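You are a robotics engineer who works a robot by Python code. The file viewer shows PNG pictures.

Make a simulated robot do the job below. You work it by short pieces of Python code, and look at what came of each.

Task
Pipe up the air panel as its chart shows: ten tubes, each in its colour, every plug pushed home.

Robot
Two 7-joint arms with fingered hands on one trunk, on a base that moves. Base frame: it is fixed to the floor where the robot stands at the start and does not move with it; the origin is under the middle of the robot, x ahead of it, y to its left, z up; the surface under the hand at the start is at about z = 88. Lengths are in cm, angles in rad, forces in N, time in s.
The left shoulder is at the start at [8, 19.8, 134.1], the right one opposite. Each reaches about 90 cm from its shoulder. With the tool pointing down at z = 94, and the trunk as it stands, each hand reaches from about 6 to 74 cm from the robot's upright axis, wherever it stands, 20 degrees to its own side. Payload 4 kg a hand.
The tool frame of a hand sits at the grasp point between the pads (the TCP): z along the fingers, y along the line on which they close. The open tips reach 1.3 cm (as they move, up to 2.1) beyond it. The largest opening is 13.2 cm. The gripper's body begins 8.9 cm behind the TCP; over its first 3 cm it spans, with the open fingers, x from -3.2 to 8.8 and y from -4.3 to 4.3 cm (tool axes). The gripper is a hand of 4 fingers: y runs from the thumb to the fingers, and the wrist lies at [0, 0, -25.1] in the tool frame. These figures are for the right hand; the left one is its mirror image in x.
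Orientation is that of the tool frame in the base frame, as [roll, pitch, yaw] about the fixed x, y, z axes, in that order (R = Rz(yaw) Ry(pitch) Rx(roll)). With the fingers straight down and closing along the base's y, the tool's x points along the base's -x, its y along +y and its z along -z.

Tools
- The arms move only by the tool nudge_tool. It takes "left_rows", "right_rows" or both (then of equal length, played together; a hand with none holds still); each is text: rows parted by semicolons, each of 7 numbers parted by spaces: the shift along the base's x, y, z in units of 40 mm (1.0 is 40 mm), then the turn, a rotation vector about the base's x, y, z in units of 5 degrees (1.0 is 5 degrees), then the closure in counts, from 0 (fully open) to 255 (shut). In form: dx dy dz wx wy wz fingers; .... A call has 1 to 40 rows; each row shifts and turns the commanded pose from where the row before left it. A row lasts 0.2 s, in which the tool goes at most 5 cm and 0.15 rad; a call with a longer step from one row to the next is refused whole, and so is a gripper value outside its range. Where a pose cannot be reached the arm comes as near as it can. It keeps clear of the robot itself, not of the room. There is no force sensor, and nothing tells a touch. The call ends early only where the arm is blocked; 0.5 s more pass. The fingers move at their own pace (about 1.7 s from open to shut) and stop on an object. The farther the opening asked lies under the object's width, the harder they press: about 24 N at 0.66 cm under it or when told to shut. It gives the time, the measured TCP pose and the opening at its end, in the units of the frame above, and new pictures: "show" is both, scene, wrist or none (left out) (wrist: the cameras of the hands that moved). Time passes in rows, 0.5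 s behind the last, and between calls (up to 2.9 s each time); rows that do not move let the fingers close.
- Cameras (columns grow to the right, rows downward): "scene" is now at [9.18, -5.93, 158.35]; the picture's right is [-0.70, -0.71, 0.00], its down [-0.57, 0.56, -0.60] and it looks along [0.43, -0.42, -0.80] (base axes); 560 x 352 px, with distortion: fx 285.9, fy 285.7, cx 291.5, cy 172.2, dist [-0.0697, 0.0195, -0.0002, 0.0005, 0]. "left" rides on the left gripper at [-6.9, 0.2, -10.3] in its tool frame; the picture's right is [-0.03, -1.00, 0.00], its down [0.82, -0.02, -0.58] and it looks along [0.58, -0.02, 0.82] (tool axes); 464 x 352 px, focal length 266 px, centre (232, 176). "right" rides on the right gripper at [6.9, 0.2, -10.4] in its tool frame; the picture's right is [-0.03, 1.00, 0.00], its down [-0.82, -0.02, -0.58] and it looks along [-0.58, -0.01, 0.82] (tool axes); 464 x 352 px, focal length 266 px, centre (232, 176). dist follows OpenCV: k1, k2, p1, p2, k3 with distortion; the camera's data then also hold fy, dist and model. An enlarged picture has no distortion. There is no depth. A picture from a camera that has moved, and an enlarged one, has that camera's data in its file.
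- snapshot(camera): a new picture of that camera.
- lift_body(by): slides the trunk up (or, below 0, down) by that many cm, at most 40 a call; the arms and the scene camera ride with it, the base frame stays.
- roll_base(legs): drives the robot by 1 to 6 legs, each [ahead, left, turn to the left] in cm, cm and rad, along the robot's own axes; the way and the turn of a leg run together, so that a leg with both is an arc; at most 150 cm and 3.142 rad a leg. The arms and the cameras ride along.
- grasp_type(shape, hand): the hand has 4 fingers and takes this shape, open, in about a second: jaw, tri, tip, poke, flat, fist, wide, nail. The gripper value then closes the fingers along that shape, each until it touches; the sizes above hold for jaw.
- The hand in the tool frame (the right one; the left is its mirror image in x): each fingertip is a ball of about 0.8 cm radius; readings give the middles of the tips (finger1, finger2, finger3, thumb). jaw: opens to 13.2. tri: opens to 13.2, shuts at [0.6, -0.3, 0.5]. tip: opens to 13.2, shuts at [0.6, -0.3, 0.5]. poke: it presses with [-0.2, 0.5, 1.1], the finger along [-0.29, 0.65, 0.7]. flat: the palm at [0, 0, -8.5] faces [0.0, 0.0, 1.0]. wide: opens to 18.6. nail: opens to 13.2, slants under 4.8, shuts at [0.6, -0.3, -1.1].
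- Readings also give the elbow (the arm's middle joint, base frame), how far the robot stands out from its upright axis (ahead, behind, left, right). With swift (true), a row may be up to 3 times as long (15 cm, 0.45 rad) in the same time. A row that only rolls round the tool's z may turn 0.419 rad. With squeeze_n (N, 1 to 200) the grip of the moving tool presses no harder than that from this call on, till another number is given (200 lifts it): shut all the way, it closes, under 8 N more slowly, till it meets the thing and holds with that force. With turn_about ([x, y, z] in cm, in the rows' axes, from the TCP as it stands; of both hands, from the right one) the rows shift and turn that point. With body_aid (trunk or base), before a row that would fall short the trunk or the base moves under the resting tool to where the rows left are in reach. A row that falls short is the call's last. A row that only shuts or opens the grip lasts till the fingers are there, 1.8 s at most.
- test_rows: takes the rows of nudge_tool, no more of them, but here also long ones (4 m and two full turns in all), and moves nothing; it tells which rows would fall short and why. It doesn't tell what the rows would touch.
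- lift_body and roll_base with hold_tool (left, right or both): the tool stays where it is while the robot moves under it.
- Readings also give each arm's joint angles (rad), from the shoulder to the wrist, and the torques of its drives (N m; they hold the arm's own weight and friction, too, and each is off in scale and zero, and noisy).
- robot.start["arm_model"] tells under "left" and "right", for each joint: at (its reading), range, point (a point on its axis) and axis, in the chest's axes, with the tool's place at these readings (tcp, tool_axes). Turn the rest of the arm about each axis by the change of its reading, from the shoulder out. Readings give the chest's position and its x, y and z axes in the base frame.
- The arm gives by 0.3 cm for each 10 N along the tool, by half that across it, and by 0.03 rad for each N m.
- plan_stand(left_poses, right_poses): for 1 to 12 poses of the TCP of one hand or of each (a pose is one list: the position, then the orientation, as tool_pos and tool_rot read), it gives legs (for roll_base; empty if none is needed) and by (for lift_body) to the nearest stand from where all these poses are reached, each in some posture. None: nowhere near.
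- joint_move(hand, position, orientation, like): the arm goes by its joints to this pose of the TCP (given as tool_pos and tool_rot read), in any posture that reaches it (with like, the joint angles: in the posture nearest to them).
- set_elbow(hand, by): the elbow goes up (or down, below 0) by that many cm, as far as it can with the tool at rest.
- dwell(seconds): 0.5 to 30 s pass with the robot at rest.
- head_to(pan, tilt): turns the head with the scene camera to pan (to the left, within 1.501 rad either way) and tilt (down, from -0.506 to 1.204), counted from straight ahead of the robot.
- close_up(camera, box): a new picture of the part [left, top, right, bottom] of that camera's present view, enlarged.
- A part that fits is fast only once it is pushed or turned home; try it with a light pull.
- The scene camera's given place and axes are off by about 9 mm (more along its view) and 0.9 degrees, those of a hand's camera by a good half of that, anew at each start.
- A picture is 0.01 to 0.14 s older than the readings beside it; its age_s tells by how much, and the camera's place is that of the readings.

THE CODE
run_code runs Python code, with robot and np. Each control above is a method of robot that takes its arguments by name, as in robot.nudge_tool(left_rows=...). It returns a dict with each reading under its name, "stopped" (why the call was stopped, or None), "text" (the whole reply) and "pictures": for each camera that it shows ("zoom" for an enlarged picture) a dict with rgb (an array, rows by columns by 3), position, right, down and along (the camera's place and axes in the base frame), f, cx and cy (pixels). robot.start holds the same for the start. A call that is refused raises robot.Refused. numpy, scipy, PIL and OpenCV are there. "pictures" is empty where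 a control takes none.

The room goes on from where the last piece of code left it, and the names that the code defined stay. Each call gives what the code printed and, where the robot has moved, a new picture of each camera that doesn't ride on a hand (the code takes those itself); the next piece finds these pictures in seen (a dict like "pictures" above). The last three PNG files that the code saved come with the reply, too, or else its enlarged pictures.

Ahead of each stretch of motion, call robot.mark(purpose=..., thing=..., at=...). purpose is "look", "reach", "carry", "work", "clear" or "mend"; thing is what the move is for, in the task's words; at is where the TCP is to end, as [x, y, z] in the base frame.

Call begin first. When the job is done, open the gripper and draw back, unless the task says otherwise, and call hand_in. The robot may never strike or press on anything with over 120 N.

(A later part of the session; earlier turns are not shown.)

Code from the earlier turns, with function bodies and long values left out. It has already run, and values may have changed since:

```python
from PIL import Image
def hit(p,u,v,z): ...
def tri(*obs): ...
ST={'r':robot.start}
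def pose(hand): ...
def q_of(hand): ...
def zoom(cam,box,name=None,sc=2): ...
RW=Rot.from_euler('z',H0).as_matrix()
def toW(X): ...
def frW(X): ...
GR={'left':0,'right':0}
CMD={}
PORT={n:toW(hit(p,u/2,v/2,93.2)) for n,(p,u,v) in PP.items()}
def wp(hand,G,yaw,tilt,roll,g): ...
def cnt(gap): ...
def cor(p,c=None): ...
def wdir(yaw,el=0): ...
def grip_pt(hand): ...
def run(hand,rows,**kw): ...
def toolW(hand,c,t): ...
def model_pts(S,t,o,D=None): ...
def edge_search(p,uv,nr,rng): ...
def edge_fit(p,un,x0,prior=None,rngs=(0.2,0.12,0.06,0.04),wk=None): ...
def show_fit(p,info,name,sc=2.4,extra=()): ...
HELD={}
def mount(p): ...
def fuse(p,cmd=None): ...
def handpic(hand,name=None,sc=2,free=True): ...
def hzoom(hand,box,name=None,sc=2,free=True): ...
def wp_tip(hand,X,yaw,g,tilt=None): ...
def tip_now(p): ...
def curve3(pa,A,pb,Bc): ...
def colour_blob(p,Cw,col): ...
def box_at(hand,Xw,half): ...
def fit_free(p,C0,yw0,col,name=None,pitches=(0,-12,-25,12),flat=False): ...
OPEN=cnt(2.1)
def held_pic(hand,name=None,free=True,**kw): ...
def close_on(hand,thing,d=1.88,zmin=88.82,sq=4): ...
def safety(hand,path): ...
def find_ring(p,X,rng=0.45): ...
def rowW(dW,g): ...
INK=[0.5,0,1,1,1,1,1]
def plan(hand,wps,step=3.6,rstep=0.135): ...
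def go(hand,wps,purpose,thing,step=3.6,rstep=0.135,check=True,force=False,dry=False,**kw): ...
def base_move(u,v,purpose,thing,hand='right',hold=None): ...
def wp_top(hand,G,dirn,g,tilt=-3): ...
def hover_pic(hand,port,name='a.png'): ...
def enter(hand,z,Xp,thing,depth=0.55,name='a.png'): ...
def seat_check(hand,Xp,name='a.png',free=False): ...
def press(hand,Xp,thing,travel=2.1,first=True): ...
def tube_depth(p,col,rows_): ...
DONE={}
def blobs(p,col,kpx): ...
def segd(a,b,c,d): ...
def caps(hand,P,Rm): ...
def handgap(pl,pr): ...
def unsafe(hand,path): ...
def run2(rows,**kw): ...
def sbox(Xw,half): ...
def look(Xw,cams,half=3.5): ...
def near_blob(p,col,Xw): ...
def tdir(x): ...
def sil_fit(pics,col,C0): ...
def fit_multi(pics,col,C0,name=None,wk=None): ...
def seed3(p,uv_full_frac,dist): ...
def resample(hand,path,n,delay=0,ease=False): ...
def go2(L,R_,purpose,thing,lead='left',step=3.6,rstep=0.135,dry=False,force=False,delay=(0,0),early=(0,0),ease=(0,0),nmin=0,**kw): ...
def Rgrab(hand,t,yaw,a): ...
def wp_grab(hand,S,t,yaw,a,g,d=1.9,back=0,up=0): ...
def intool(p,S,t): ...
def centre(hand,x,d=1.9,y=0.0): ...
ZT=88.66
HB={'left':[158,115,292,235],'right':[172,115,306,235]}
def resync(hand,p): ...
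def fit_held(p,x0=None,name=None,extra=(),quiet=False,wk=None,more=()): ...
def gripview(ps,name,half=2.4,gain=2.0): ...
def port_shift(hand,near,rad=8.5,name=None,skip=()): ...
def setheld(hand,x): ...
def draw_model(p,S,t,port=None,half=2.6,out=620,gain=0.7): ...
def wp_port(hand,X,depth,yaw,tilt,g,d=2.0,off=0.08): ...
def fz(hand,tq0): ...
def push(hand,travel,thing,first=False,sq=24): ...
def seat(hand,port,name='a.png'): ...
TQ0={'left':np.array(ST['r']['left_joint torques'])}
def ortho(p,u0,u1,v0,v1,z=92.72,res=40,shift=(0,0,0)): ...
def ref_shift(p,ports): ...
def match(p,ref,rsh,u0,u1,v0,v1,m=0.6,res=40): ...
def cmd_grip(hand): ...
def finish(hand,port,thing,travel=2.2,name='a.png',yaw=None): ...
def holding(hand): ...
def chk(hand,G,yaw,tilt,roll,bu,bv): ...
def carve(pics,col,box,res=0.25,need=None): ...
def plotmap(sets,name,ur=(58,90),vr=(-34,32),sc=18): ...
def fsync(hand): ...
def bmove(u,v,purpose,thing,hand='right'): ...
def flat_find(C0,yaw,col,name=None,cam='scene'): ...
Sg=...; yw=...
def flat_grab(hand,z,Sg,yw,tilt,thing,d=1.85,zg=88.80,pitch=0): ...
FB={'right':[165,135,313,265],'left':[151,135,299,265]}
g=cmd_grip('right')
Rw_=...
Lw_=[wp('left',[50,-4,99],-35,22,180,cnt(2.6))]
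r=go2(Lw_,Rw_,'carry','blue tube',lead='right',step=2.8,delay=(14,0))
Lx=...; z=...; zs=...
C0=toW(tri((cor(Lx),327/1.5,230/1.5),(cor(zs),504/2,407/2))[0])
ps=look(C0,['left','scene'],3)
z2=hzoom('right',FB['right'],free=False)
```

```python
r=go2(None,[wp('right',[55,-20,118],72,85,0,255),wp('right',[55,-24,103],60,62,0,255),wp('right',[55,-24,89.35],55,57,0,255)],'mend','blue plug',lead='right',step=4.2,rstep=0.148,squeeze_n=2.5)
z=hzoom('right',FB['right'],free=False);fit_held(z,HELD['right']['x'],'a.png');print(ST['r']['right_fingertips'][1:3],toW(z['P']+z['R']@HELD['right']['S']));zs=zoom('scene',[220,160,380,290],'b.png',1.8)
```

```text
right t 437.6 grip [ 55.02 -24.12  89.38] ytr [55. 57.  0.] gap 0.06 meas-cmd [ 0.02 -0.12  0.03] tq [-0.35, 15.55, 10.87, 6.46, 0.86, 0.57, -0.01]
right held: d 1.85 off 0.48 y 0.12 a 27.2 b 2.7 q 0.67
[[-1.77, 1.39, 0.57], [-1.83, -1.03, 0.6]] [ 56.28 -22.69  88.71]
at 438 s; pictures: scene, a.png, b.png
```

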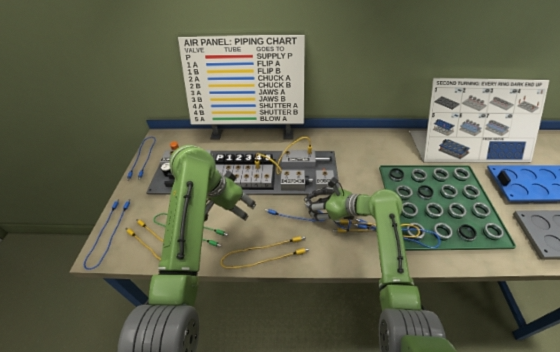

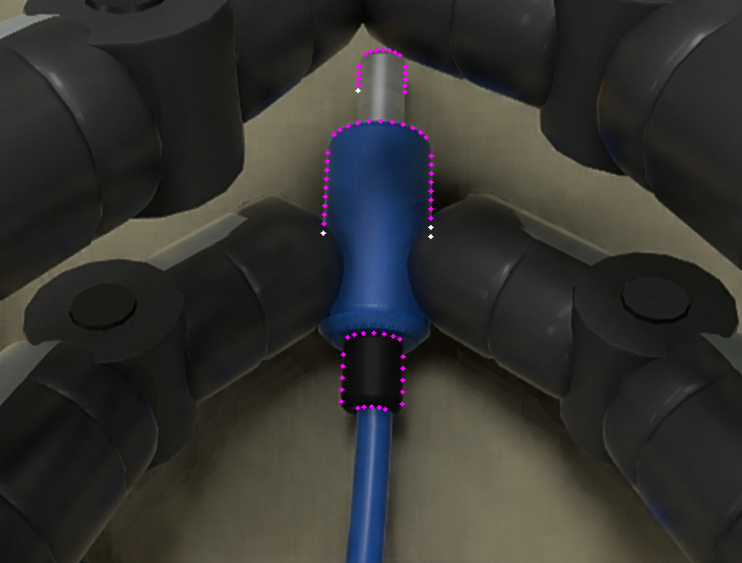

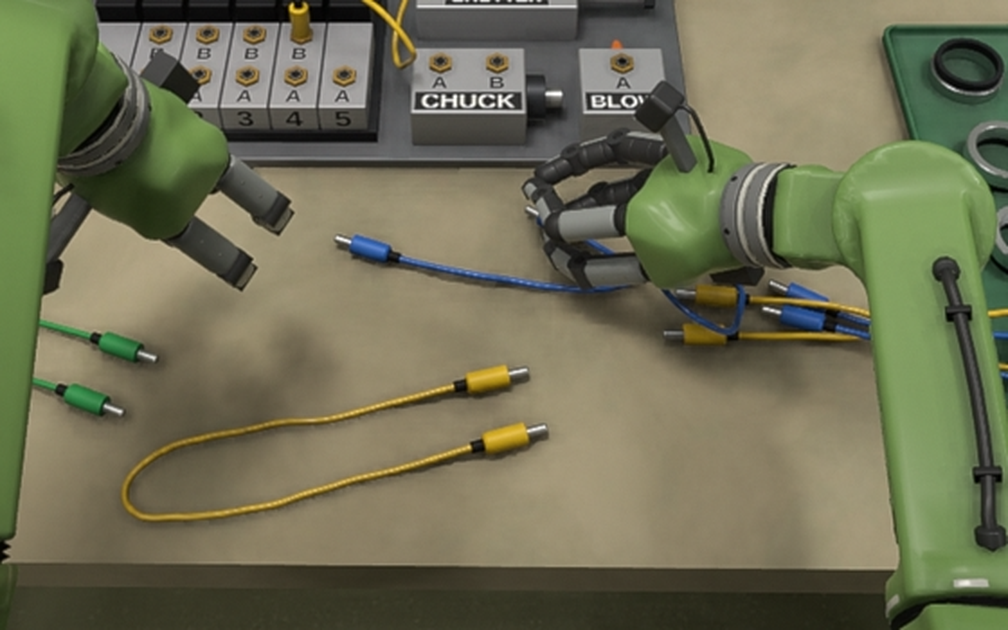

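```python
robot.mark(purpose='mend',thing='blue plug',at=list(CMD['right'][0].round(1)))
h=HELD['right'];Sg=toW(z['P']+z['R']@h['S']);run('right',[rowW([0,0,-0.1],255),rowW([0,0,0],cnt(1.8))]);z=hzoom('right',FB['right']);fit_held(z,h['x']);h=HELD['right']
Sg=toW(z['P']+z['R']@h['S']);t=RW.T@z['R']@h['t'];yw=np.degrees(np.arctan2(t[1],t[0]));print(Sg,t,yw)
if h['q']>0.6: print(flat_grab('right',z,Sg,yw,66,'blue plug',d=1.3,zg=88.78))
```

```text
right held: d 0.96 off -0.37 y 0.14 a 7.4 b 3.3 q 0.18
[ 55.79 -23.35  89.22] [ 0.56  0.71 -0.43] 51.47258929831357
at 439 s; pictures: scene, 735_zoom.png
```

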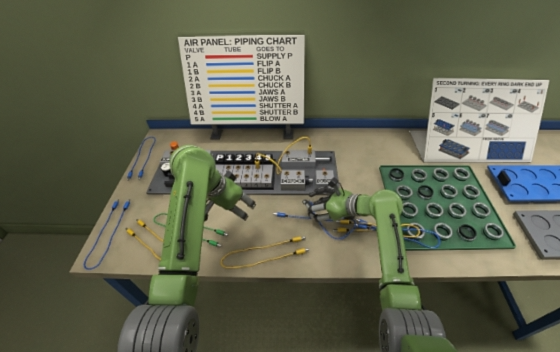

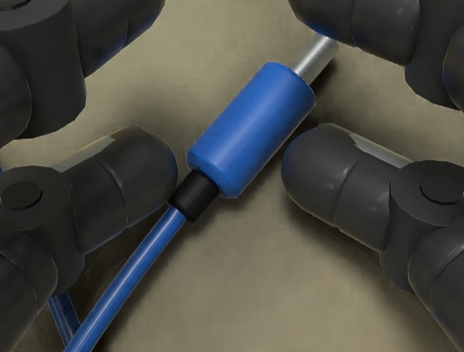

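```python
Sg,yw,pt_=fit_free(z,np.array([56.3,-23.3,ZT]),15,'b','b.png',pitches=(0,-6),flat=True);t=wdir(yw)
r=go2(None,[wp('right',Sg-1.3*t+[0,0,2.0],(55+yw)/2+8,57,0,OPEN),wp('right',Sg-1.3*t+[0,0,1.8],yw,58,0,OPEN)],'mend','blue plug',lead='right',step=1.2)
if r:
    print(q_of('right'));z=hzoom('right',box_at('right',Sg-2*t,5));Sg,yw,pt_=fit_free(z,Sg-1.25*t,yw,'b',pitches=(0,),flat=True)
    print(flat_grab('right',z,Sg,yw,60,'blue plug',d=1.3,zg=88.78))
```

```text
shoulder [ 57.12 -23.3   88.78] yaw 15.5 pitch -3.3 score 50/70
right t 440.8 grip [ 55.99 -23.82  90.59] ytr [15.7 57.8  0. ] gap 2.17 meas-cmd [ 0.13 -0.17  0.01] tq [-0.75, 12.13, 10.85, 7.15, 0.09, 0.89, 0.03]
[-0.19 -0.01  0.38  1.37  0.33 -0.85  1.67]
shoulder [ 57.15 -23.    88.66] yaw 14.6 pitch -3.7 score 55/70
right t 441.6 grip [ 55.88 -23.39  88.95] ytr [14.4 60.2  0. ] gap 2.17 meas-cmd [-0.02 -0.07  0.17] tq [0.44, 10.24, 8.79, 6.0, 0.05, 0.45, -0.06]
in tool: d 1.29 off 0.21 y -0.02 a 29.9 b -0.2
right held: d 1.35 off 0.18 y 0.03 a 27.3 b -0.6 q 0.72
F [0.8 1.4 2. ]
right held: d 1.39 off 0.33 y -0.05 a 30.1 b 0.3 q 0.74
[[-1.8, 1.14, 0.44], [-1.84, -1.22, 0.53]]
True
at 443 s; pictures: scene, b.png, a.png
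```

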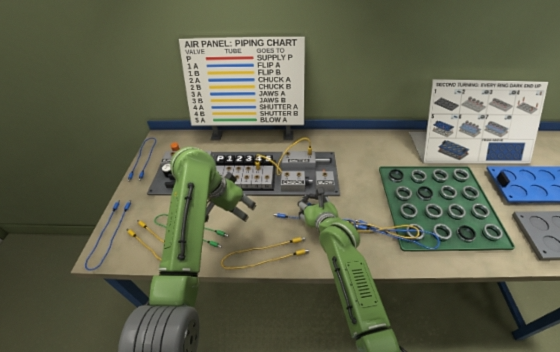

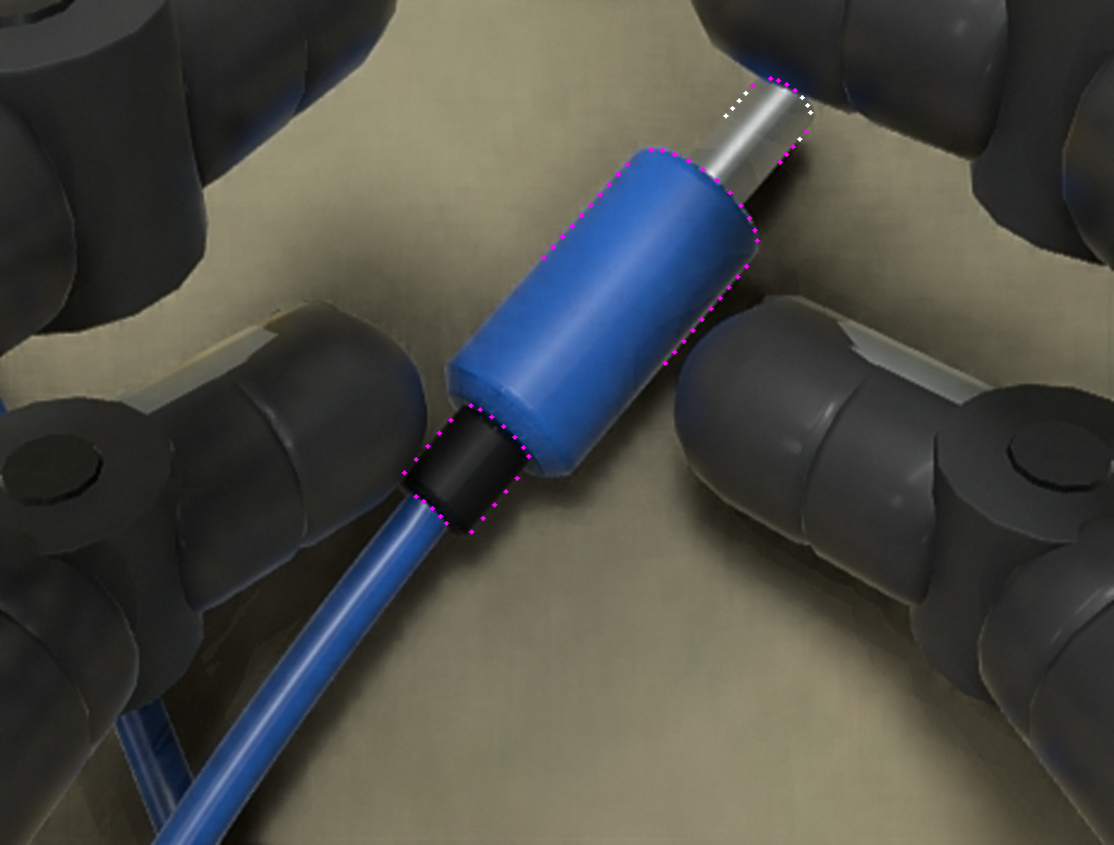

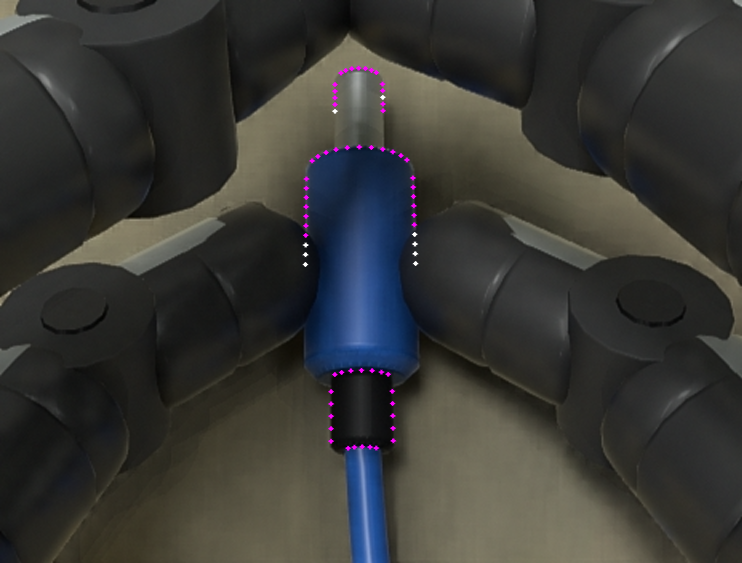

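```python
g=cmd_grip('right')
Rw_=[wp('right',g+[0,0,3.5],yw+2,60,0,255),wp('right',[55,-21,104],40,62,0,255),wp('right',[54,-16,118],70,85,0,255),wp('right',[53.5,-11,134],75,140,5,255)]
r=go2(None,Rw_,'carry','blue tube',lead='right',step=3.0,rstep=0.145,squeeze_n=3)
if r:
    z=hzoom('right',FB['right'],free=False);Lx=handpic('left','a.png',1.5);zs=zoom('scene',[200,100,360,280],'b.png',1.6);fit_held(z,HELD['right']['x']);gripview([z],'c.png');print(ST['r']['right_fingertips'])
```

```text
right t 447.5 grip [ 53.48 -10.93 133.95] ytr [ 74.8 139.7   4.7] gap 0.27 meas-cmd [-0.02  0.08 -0.04] tq [0.19, 18.01, 12.1, 6.56, 0.57, 0.12, 0.01]
right held: d 1.43 off 0.55 y -0.03 a 38.1 b 0.3 q 0.71
[[1.8, 0.49, 0.39], [-1.83, 1.19, 0.5], [-1.84, -1.22, 0.53], [1.93, -0.71, 0.52]]
at 448 s; pictures: scene, a.png, b.png, c.png
```

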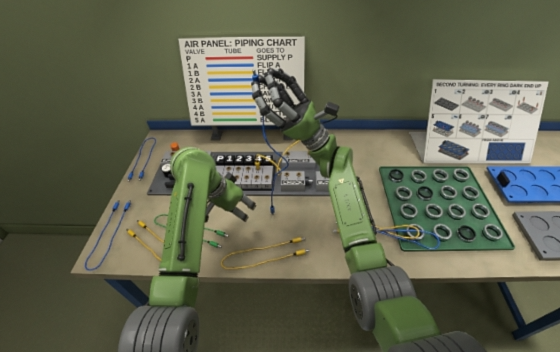

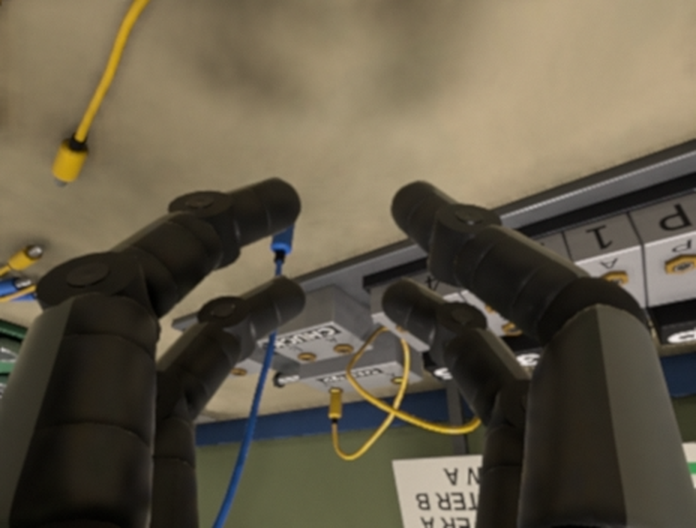

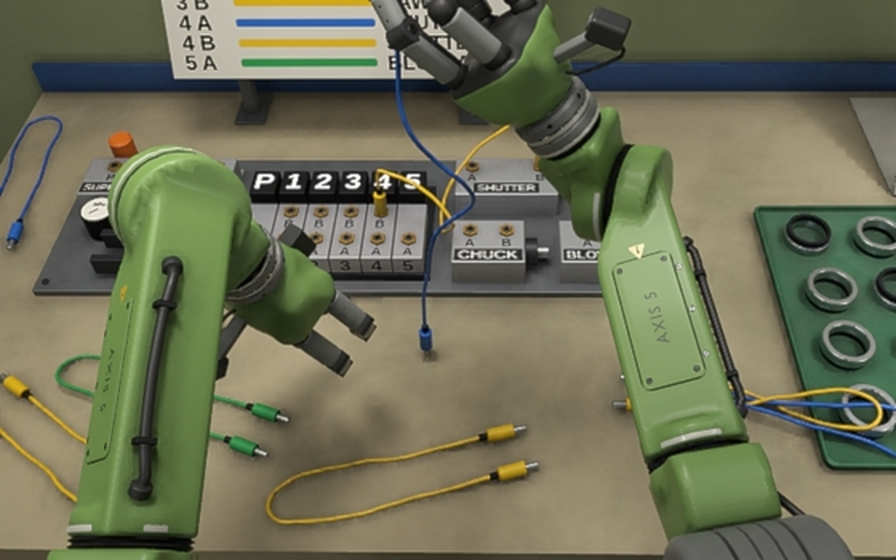

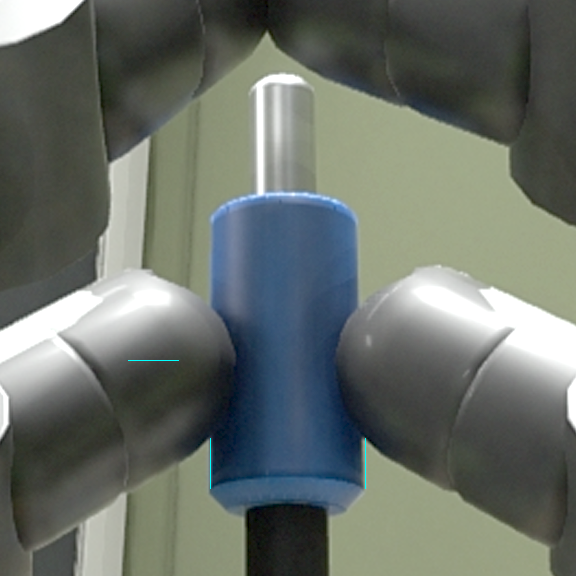

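```python
T0=toW(hit(cor(zs),427/1.6,355/1.6,88.2));C0=toW(tri((cor(Lx),282/1.5,240/1.5),(cor(zs),426/1.6,338/1.6))[0]);print(T0,C0)
r=go2([wp('left',np.r_[C0[:2]-3.2*wdir(-30)[:2],92.5],-30,22,180,cnt(2.4))],None,'reach','blue plug',step=2.4)
ps=look(C0,['left','scene'],3);zr=hzoom('right',FB['right'],free=False);S0,t0=fit_multi(ps,'b',C0,'a.png');fit_held(zr,HELD['right']['x']);gripview([z,zr],'c.png')
```

```text
[ 53.36 -11.31  88.2 ] [ 53.62 -11.33  91.05]
left t 449.3 grip [50.77 -9.72 92.31] ytr [-30.2  21.7 179.8] gap 2.4 meas-cmd [-0.08  0.02 -0.18] tq [0.08, 12.28, 11.73, 5.81, 0.43, 0.37, -0.05]
shoulder [ 53.79 -11.27  89.28] axis [-0.03  0.03 -1.  ] tip [ 53.75 -11.23  88.  ] lean 2 cam shifts [-0.    0.   -0.    0.11 -0.9   0.13]
right held: d 1.44 off 0.50 y -0.03 a 34.3 b 0.4 q 0.73
at 449 s; pictures: scene, a.png, c.png
```

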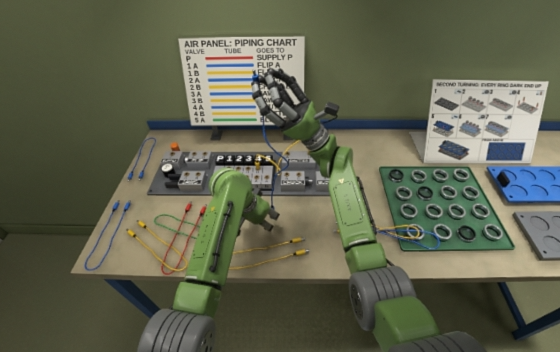

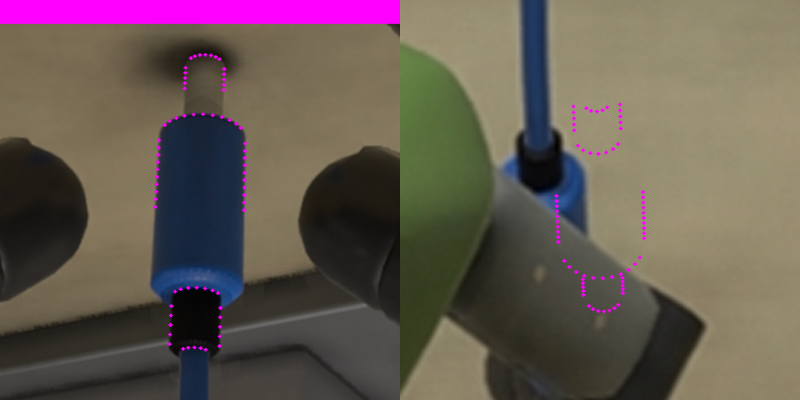

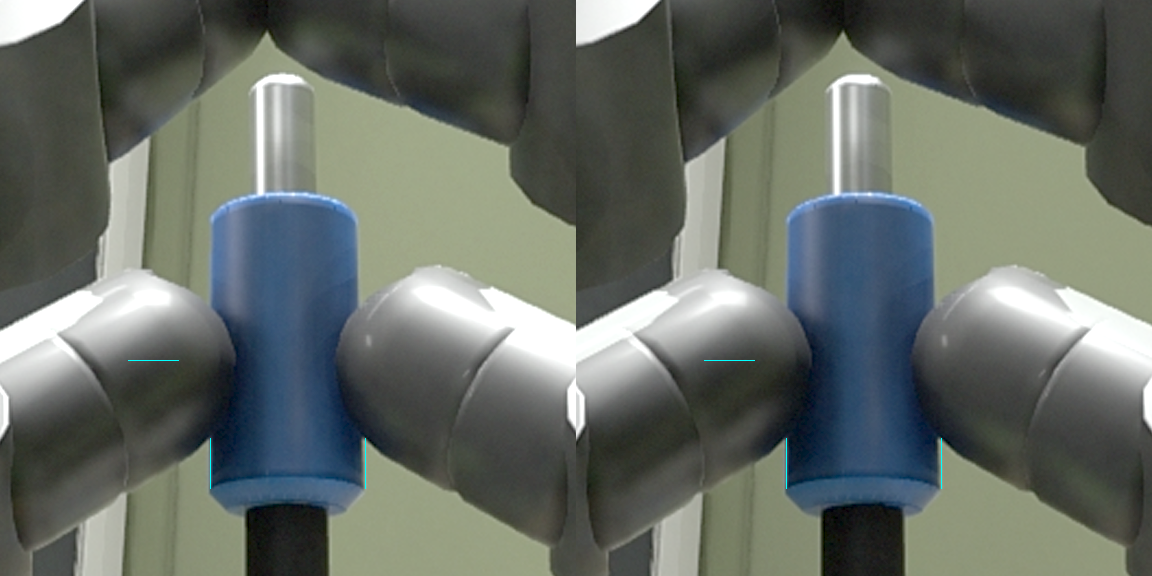

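```python
def go1(hand,W_,purpose,thing,**kw): return go2(*((W_,None) if hand=='left' else (None,W_)),purpose,thing,lead=hand,**kw)
def stand_grab(hand,p,S0,t0,yaw,a,thing,d=1.75,off=0.12,sq=4):
    resync(hand,p);W_=[wp_grab(hand,S0,t0,yaw,a,cnt(2.1),d=d,back=1.6,up=0.2),wp_grab(hand,S0,t0,yaw,a,cnt(2.1),d=d,back=off)]
    if not go1(hand,W_,'reach',thing,step=1.3): return False
    z=hzoom(hand,HB[hand]);fit_held(z,intool(z,S0,t0),'a.png');h=HELD[hand];x=h['x']
    if h['q']<0.55 or abs(x[1]-off)>0.6 or abs(x[2])>0.5: return False
    dv=centre(hand,[x[0],x[1]-off,x[2],x[3]],d=d);robot.mark(purpose='reach',thing=thing,at=list((CMD[hand][0]+dv).round(1)))
    run(hand,([np.r_[dv/4,0,0,0,GR[hand]]]*1 if np.linalg.norm(dv)>0.08 else [])+[rowW([0,0,0],255)],squeeze_n=sq)
    z=hzoom(hand,HB[hand],free=False);fit_held(z,[d,off,0,x[3],0],wk=[0.5,0.3,1,1,1,1,1]);gripview([z],'a.png');print(ST['r'][hand+'_fingertips'][1:3]);return holding(hand)
print(stand_grab('left',ps[0],S0,t0,-30,18,'blue plug'))
zr=hzoom('right',FB['right'],free=False);fit_held(zr,HELD['right']['x']);
```

```text
left t 450.2 grip [ 53.69 -11.34  91.13] ytr [-28.6  15.5 181.6] gap 2.08 meas-cmd [-0.04 -0.07  0.11] tq [-0.04, 14.33, 11.82, 6.09, 0.24, 0.19, 0.12]
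in tool: d 1.81 off 0.10 y -0.04 a 17.8 b -0.1
left held: d 1.84 off 0.17 y -0.01 a 18.2 b -0.2 q 0.77
left held: d 1.64 off 0.00 y 0.02 a 18.4 b -0.1 q 0.91
[[1.77, 1.24, 0.47], [1.73, -1.17, 0.55]]
True
right held: d 1.44 off 0.50 y -0.03 a 34.1 b 0.5 q 0.75
at 452 s; pictures: scene, a.png
```

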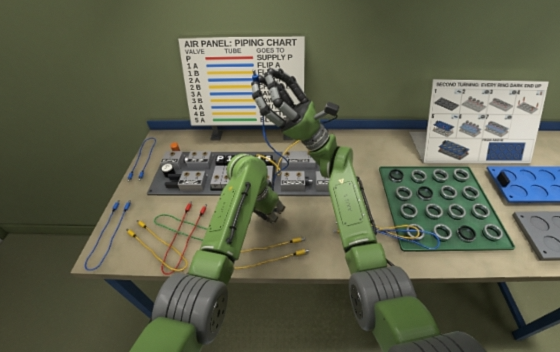

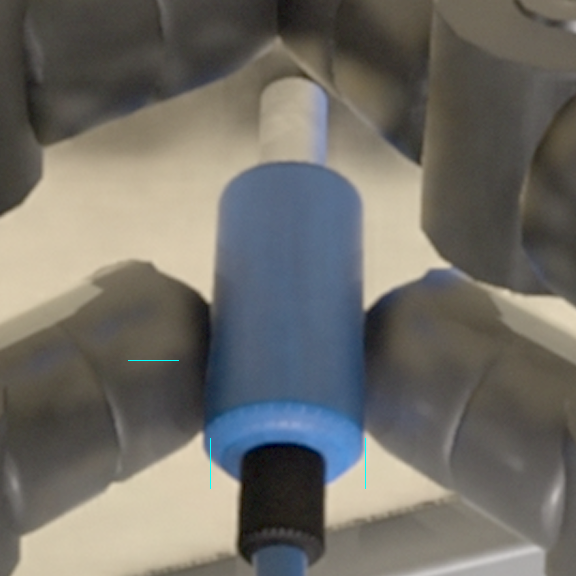

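```python
Rw_=[wp('right',[56,-15,126],68,105,35,255),wp('right',[59,-19,116],48,65,115,255),wp('right',[61,-19,106],18,36,180,255)]
Lw_=[wp('left',[53,-9.5,96],-28,17,180,255),wp('left',[51.5,-5,100.5],-25,18,180,255)]
r=go2(Lw_,Rw_,'carry','blue tube',delay=(6,0),step=3.4,rstep=0.145)
if r:
    bmove(2.3,-17,'carry','blue tube','left')
    zl=hzoom('left',HB['left'],free=False);zr=hzoom('right',HB['right'],free=False);zs=zoom('scene',[190,100,400,260],'b.png',2)
    fit_held(zr,HELD['right']['x'],wk=[0.5,0.3,1,1,1,1,0.5]);fit_held(zl,HELD['left']['x'],wk=[0.5,0.3,1,1,1,1,1]);gripview([zl,zr],'a.png');print(grip_pt('left'),grip_pt('right'))
```

```text
left t 457.5 grip [ 51.65  -4.97 100.5 ] ytr [-24.5  18.2 180.5] gap 0.02 meas-cmd [ 0.15  0.03 -0.01] tq [0.0, 13.84, 12.02, 4.93, 0.32, 0.31, -0.01]
right t 457.5 grip [ 60.95 -18.85 106.02] ytr [ 17.9  35.9 180.4] gap 0.28 meas-cmd [-0.05  0.14  0.02] tq [1.15, 17.57, 12.14, 6.3, 0.03, 0.47, 0.08]
base [  2.24 -16.89 136.06] [-0.53, -39.52, -0.423]
right held: d 1.42 off 0.52 y -0.03 a 39.7 b 4.1 q 0.77
left held: d 1.52 off -0.24 y 0.04 a 28.1 b -2.4 q 0.71
[ 64.83  -5.02 100.42] [ 74.36 -18.95 105.96]
at 463 s; pictures: scene, b.png, a.png
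```

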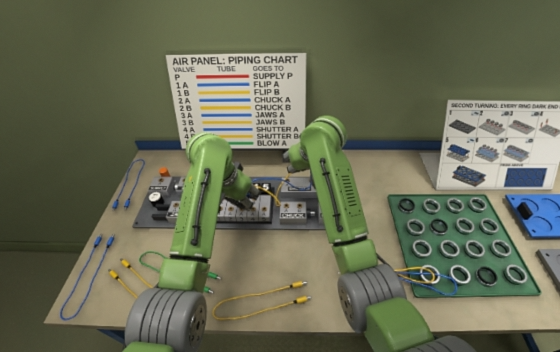

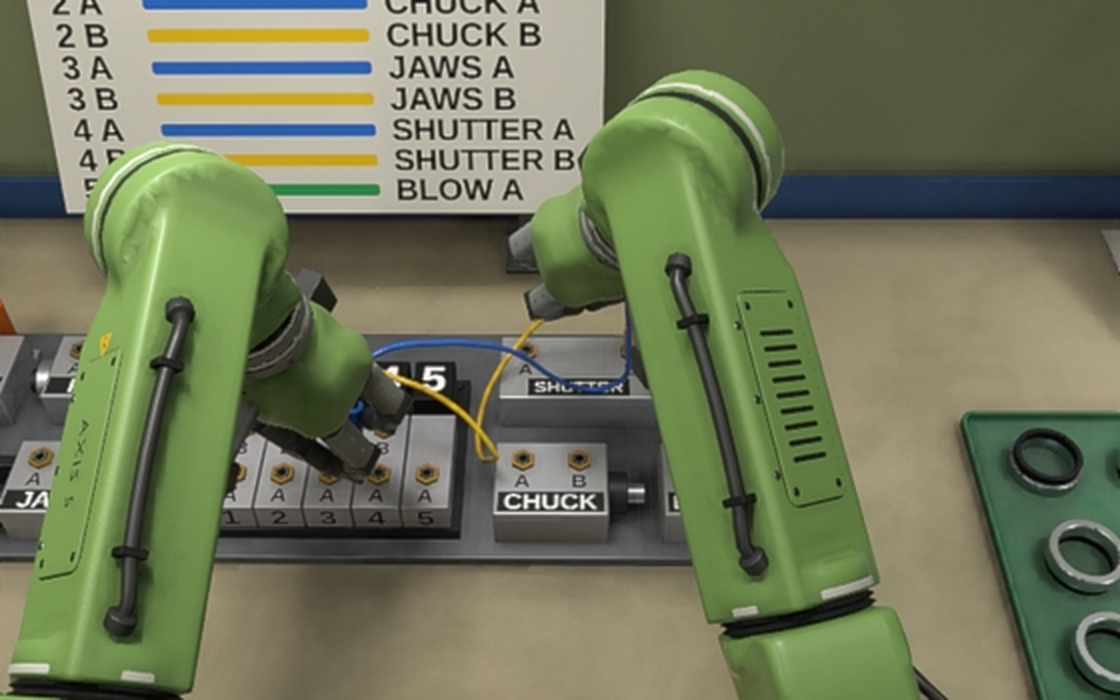

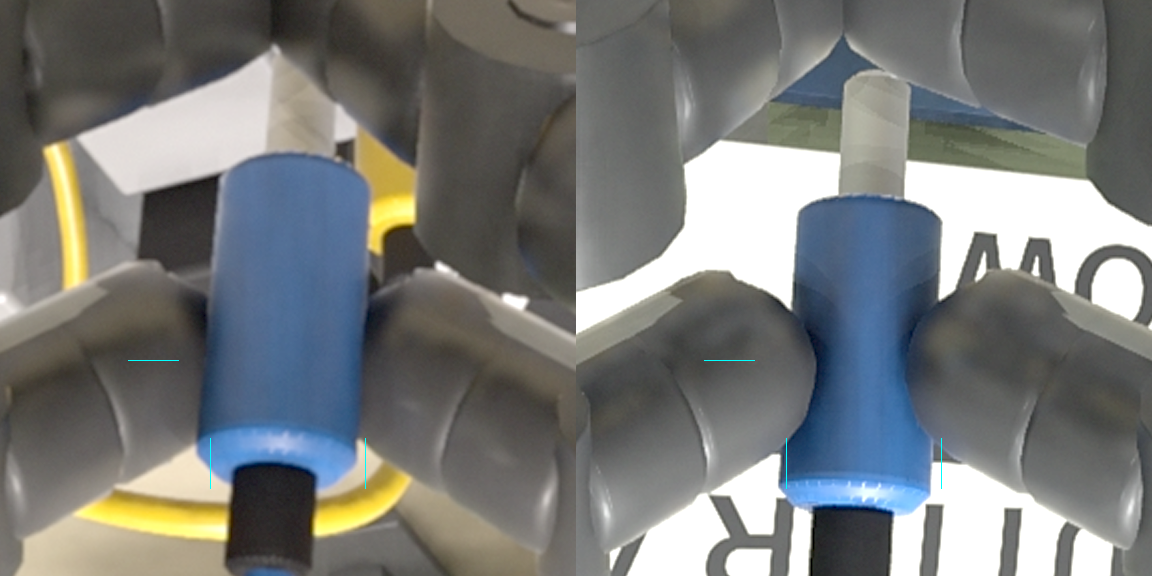

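```python
Rx=handpic('right','a.png',2,free=False);Lx=handpic('left','b.png',2,free=False)
```

```text
at 463 s; pictures: a.png, b.png
```

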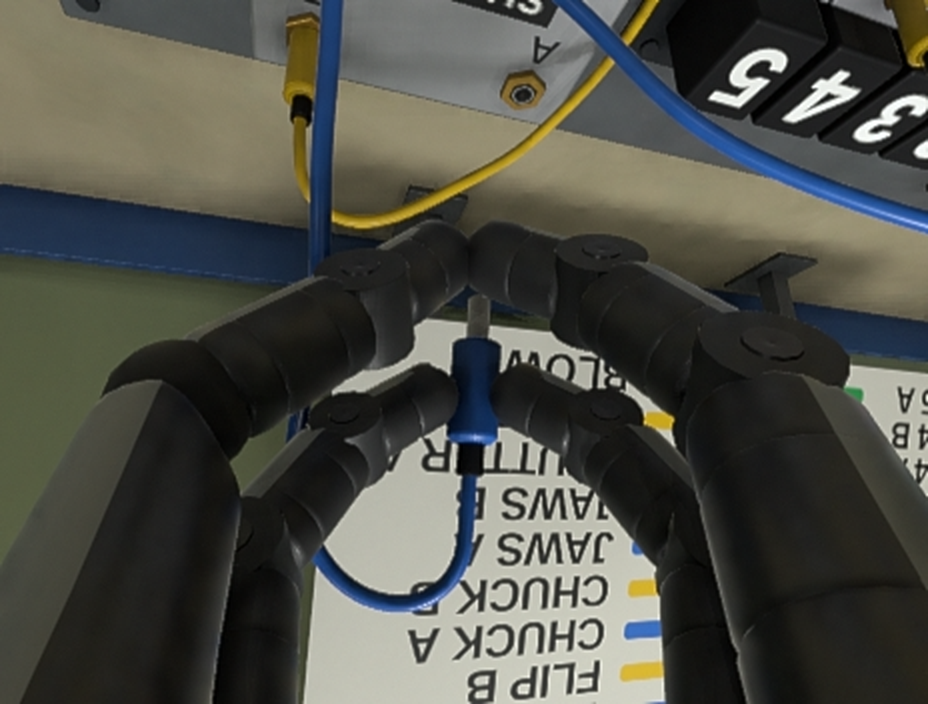

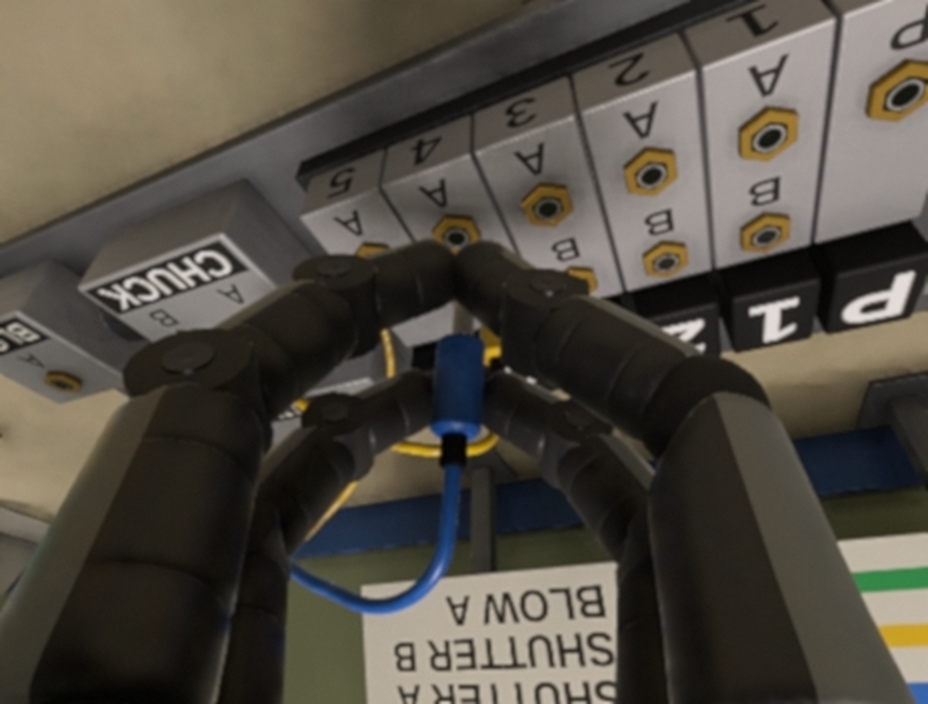

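```python
WKH=[0.5,0.2,1,1,1,1,0.6]
def refit(hand,n=1,wk=WKH):
    z=hzoom(hand,[HB[hand][0]-4,122,HB[hand][2]+4,250],free=False);fit_held(z,HELD[hand]['x'],wk=wk);return z
def hover(hand,port,yaw,thing,h=0.7,via=(),other=None,tilt=None,step=1.5):
    x=HELD[hand]['x'];lim=np.degrees(np.arcsin(np.clip((x[0]+(-0.07 if port in('1B','2B','3B') else 0.28))/3.6,0,1)))-1.5;tl=min(x[3]*30,lim) if tilt is None else tilt
    W_=list(via)+[wp_tip(hand,PORT[port]+[0,0,h+1.2],yaw,255,tilt=tl),wp_tip(hand,PORT[port]+[0,0,h],yaw,255,tilt=tl)]
    return go2(*((W_,other) if hand=='left' else (other,W_)),'carry',thing,lead=hand,step=step,rstep=0.1)
def aim(hand,port,rad=8.5):
    z=refit(hand);sh,p=port_shift(hand,port,rad=rad);tip,t=tip_now(p);Xp=PORT[port]+(sh if sh is not None else 0);print('tip-port',tip-Xp,'axis',t,'ports seen' if sh is not None else 'NO PORT SEEN');return Xp,tip,t,sh is not None
def view(hand,z,Xp,name='a.png',cams=('scene',)):
    tip,t=tip_now(z);ps=look(tip+[0,0,1.5],cams,3);Image.fromarray(np.hstack([draw_model(z,tip-1.28*t,t,Xp,half=2.9,out=520)]+[draw_model(p,tip-1.28*t,t,Xp,half=2.9,out=520) for p in ps])).save(name)
def feed(hand,Xp,tip,thing,over=0.5):
    TQ0[hand]=np.array(ST['r'][hand+'_joint torques']);d=Xp-tip;robot.mark(purpose='work',thing=thing,at=list((CMD[hand][0]+[0,0,d[2]-over]).round(1)))
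    run(hand,[rowW([d[0],d[1],min(0,d[2]+0.45)],255),rowW([0,0,max(d[2],-0.45)],255),rowW([0,0,-over/2],255),rowW([0,0,-over/2],255)]);F=fz(hand,TQ0[hand])
    z=refit(hand,wk=INK);tip,t=tip_now(z);print('t',ST['r']['t'],'F',F.round(1),'tip-port',tip-Xp,'axis',t);return z
def deepen(hand,z,Xp,thing,travel=0.8):
    tip,t=tip_now(z);L=HELD[hand]['x'][0]+1.28;ln=np.array([t[0],t[1],0])*L*0.9;ln=ln if np.linalg.norm(ln)>0.12 else ln*0
    robot.mark(purpose='work',thing=thing,at=list((CMD[hand][0]+RW@ln-[0,0,travel]).round(1)))
    run(hand,([rowW(ln/2+[0,0,-0.08],255)]*2 if ln.any() else [])+[rowW([0,0,-(travel-0.16*ln.any())/2],255)]*2);F=fz(hand,TQ0[hand])
    z=refit(hand,wk=[0.2,0,0.7,1,1,1,1]);tip,t=tip_now(z);print('t',ST['r']['t'],'F',F.round(1),'tip-port',tip-Xp,'axis',t,ST['r'][hand+'_fingertips'][1:3]);return z
fit_held(zl,HELD['left']['x'],wk=WKH)
if hover('left','4A',-25,'blue plug'):
    Xp,tip,t,ok=aim('left','4A')
    if ok and np.hypot(*(tip-Xp)[:2])<0.6: z=feed('left',Xp,tip,'blue plug');view('left',z,Xp)
```

```text
left held: d 1.48 off -0.31 y 0.04 a 27.2 b -2.4 q 0.71
left t 464.9 grip [65.7  -5.8  96.54] ytr [-25.1  27.1 179.9] gap 0.01 meas-cmd [-0.11  0.02 -0.04] tq [-0.01, 12.15, 12.13, 6.58, 0.38, 0.35, 0.1]
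left held: d 1.57 off -0.16 y 0.03 a 30.4 b -2.4 q 0.79
[('2A', array([ 0.07, -0.04])), ('3A', array([ 0.07, -0.01])), ('2B', array([ 0.05, -0.02]))]
tip-port [-0.16  0.02  0.62] axis [-0.03  0.06 -1.  ] ports seen
left held: d 1.55 off -0.10 y 0.04 a 31.6 b -4.2 q 0.87
t 466.4 F [-1.3  0.4  3.2] tip-port [ 0.12 -0.02 -0.36] axis [-0.04  0.1  -0.99]
at 467 s; pictures: scene, a.png
```

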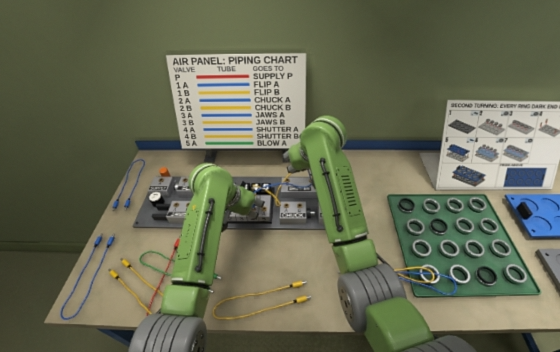

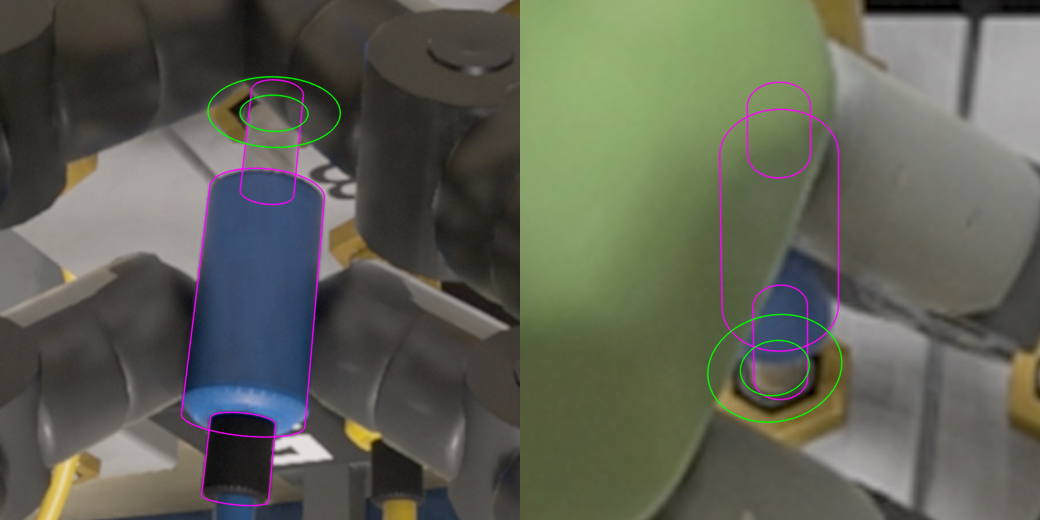

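```python
def depth_of(hand,z,Xp):
    h=HELD[hand];o=cor(z)['position'];S=z['P']+z['R']@h['S'];d=(S-o)/np.linalg.norm(S-o);s_=((frW(Xp)-o)[:2]@d[:2])/(d[:2]@d[:2]);return Xp[2]+1.28-(o+s_*d)[2]
def regrip(hand,z,Xp,yaw,thing,tilt=13,gap=1.7):
    dep=depth_of(hand,z,Xp);e=max(0,(z['P']-CMD[hand][0])[2]);print('depth %.2f lag %.2f'%(dep,e))
    if dep<0.48: return None
    w=wp_port(hand,Xp,dep+0.08,yaw,tilt,cnt(gap),d=1.95,off=0.1);robot.mark(purpose='work',thing=thing,at=list(frW(w[:3]).round(1)))
    run(hand,[rowW([0,0,min(0.45,e)],255),rowW([0,0,0],cnt(gap))])
    go1(hand,[w],'work',thing,step=0.6,rstep=0.09);z=hzoom(hand,HB[hand],free=False);fit_held(z,[1.95,0.1,0,tilt/30,0],wk=INK);tip,t=tip_now(z);print('tip-port',tip-Xp,'axis',t,'depth %.2f'%depth_of(hand,z,Xp));return z
z=deepen('left',z,Xp,'blue plug');z_=regrip('left',z,Xp,-25,'blue plug');view('left',z_ or z,Xp)
```

```text
left held: d 1.52 off -0.04 y 0.03 a 28.5 b 1.2 q 0.82
t 467.7 F [-0.5  0.9 10.8] tip-port [ 0.12 -0.04 -0.68] axis [-0.02 -0.01 -1.  ] [[1.77, 1.24, 0.47], [1.81, -1.09, 0.47]]
depth 0.60 lag 0.57
left t 470.2 grip [65.51 -5.54 95.71] ytr [-24.8  13.2 180.1] gap 1.68 meas-cmd [-0.03  0.05  0.03] tq [0.9, 14.39, 11.12, 5.87, 0.28, 0.27, -0.02]
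left held: d 2.00 off 0.54 y 0.12 a 17.3 b -3.6 q 0.79
tip-port [ 0.19  0.05 -0.7 ] axis [-0.04  0.09 -1.  ] depth 0.49
at 470 s; pictures: scene, a.png
```

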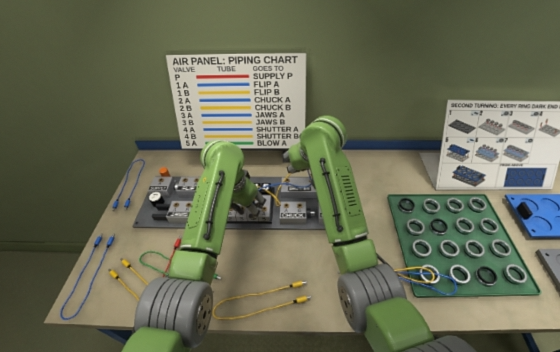

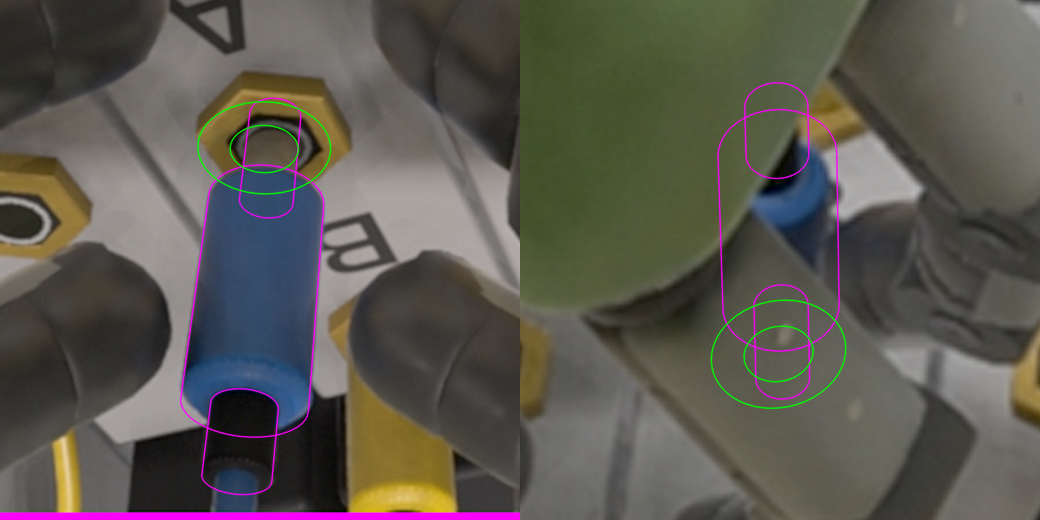

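```python
def anchor(hand,z,Xp):
    """slide the fitted plug along the view ray until its axis passes through the port's mouth"""
    h=HELD[hand];o=cor(z)['position'];S=z['P']+z['R']@h['S'];t=z['R']@h['t'];d=(S-o)/np.linalg.norm(S-o)
    s_=np.linalg.lstsq(np.stack([d,t],1),frW(Xp)-S,rcond=None)[0];S2=toW(S+s_[0]*d);x=intool(z,S2,RW.T@t);q=h['q'];setheld(hand,x);HELD[hand]['q']=q;print('anchored by %.2f, depth %.2f'%(s_[0],1.28-s_[1]));return 1.28-s_[1]
def finish(hand,port,z,Xp,thing,force=1.45,name='a.png'):
    dep=anchor(hand,z,Xp);x=HELD[hand]['x'];dv=centre(hand,[x[0],x[1]-0.08,x[2],x[3]],d=x[0]);dv[2]=0;TQ0[hand]=np.array(ST['r'][hand+'_joint torques'])
    t=RW.T@z['R']@HELD[hand]['t'];ln=np.array([t[0],t[1],0])*(x[0]+1.28-dep);travel=1.25-dep+force+0.2
    CMD[hand]=((z['P']+CMD[hand][0])/2 if np.linalg.norm(z['P']-CMD[hand][0])<0.15 else z['P'].copy(),CMD[hand][1])
    robot.mark(purpose='work',thing=thing,at=list((CMD[hand][0]-[0,0,1.25-dep]).round(1)))
    n=int(np.ceil(travel/0.45));run(hand,([np.r_[dv/4,0,0,0,GR[hand]]] if np.linalg.norm(dv)>0.07 else [])+[rowW([0,0,0],255)]+[rowW(ln*(i<2)/2+[0,0,-travel/n],255) for i in range(n)],squeeze_n=24)
    e=(pose(hand)[0]-CMD[hand][0])[2];F=fz(hand,TQ0[hand]);print('pressed: lag %.2f'%e,'F',F.round(1),'tips',ST['r'][hand+'_fingertips'][1:3]);dep=seat(hand,port,name)
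    if dep<1.08 or F[2]<13 or not holding(hand): return False
    push(hand,-(e+0.32),thing);dep=seat(hand,port,name);return dep>1.08
ok=finish('left','4A',z_,Xp,'blue plug');print(ok)
```

```text
in tool: d 1.85 off 0.35 y 0.11 a 17.3 b -3.6
anchored by -0.25, depth 0.54
pressed: lag 0.97 F [ 2.9 -2.  14.2] tips [[1.81, 0.92, 0.35], [1.83, -0.99, 0.42]]
left held: d 1.62 off 0.03 y 0.00 a 16.3 b -0.6 q 0.74
depth by size 1.57, by port axis 1.32
left t 473.3 grip [65.73 -5.73 94.66] meas-cmd [ 0.11 -0.19  0.02] F [ 5.7  0.1 -1.7]
left held: d 1.68 off 0.12 y -0.02 a 9.3 b -0.4 q 0.74
depth by size 1.44, by port axis 1.26
True
at 473 s; pictures: scene, a.png
```

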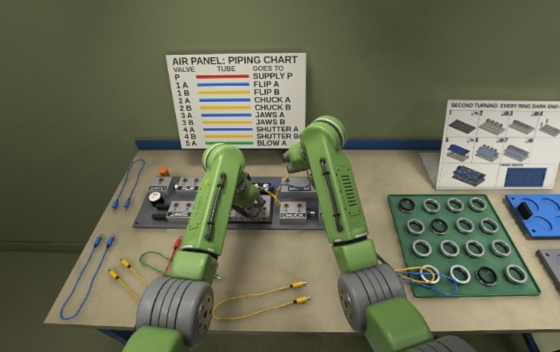

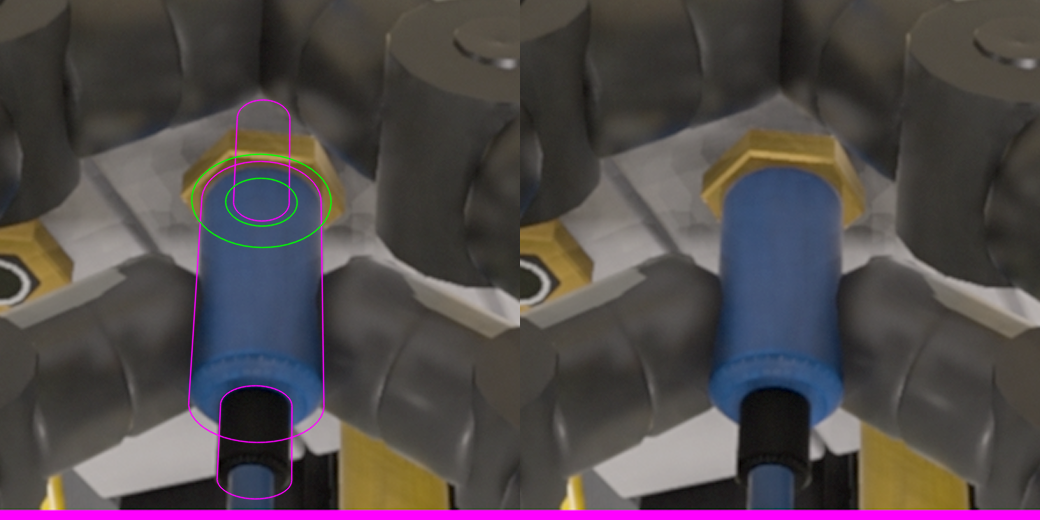

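```python
def let_go(hand,port,thing,yaw,to,gap=2.2):
    DONE[port]=True;robot.mark(purpose='clear',thing=thing,at=list(frW(to).round(1)))
    run(hand,[rowW([0,0,-0.2],255),rowW([0,0,0],cnt(gap))]);fsync(hand);g=cmd_grip(hand)
    return [wp(hand,g-1.4*wdir(yaw)+[0,0,1.5],yaw,14,180,cnt(gap)),wp(hand,to,yaw,20,180,cnt(gap))]
Lw_=let_go('left','4A','blue plug',-25,[57,1,103])
refit('right');fsync('right')
r=hover('right','SA',15,'blue plug',h=1.0,via=[wp('right',[78.5,-17,102.5],15,31,180,255)],other=Lw_)
if r:
    Xp,tip,t,ok=aim('right','SA',rad=12);Rx=handpic('right','b.png',2,free=False);z=refit('right');view('right',z,Xp,cams=('left',));zs=zoom('scene',[215,140,365,245],'c.png',1.6)
```

```text
right held: d 1.41 off 0.53 y -0.02 a 41.6 b 3.9 q 0.82
left t 477.3 grip [ 56.98   1.12 102.96] ytr [-25.8  19.9 179.4] gap 2.31 meas-cmd [-0.02  0.13 -0.03] tq [-0.6, 9.74, 11.48, 4.99, 0.51, 0.11, 0.03]
right t 477.3 grip [ 77.51 -15.86  96.91] ytr [ 15.4  26.5 179.7] gap 0.28 meas-cmd [0.18 0.09 0.05] tq [-0.18, 20.63, 12.99, 6.95, 0.06, 0.32, 0.03]
right held: d 1.41 off 0.54 y -0.02 a 43.0 b 4.2 q 0.73
[]
tip-port [-0.01  0.09  1.01] axis [-0.29 -0.   -0.96] NO PORT SEEN
right held: d 1.41 off 0.54 y -0.02 a 43.0 b 4.2 q 0.73
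at 477 s; pictures: scene, b.png, a.png, c.png
```

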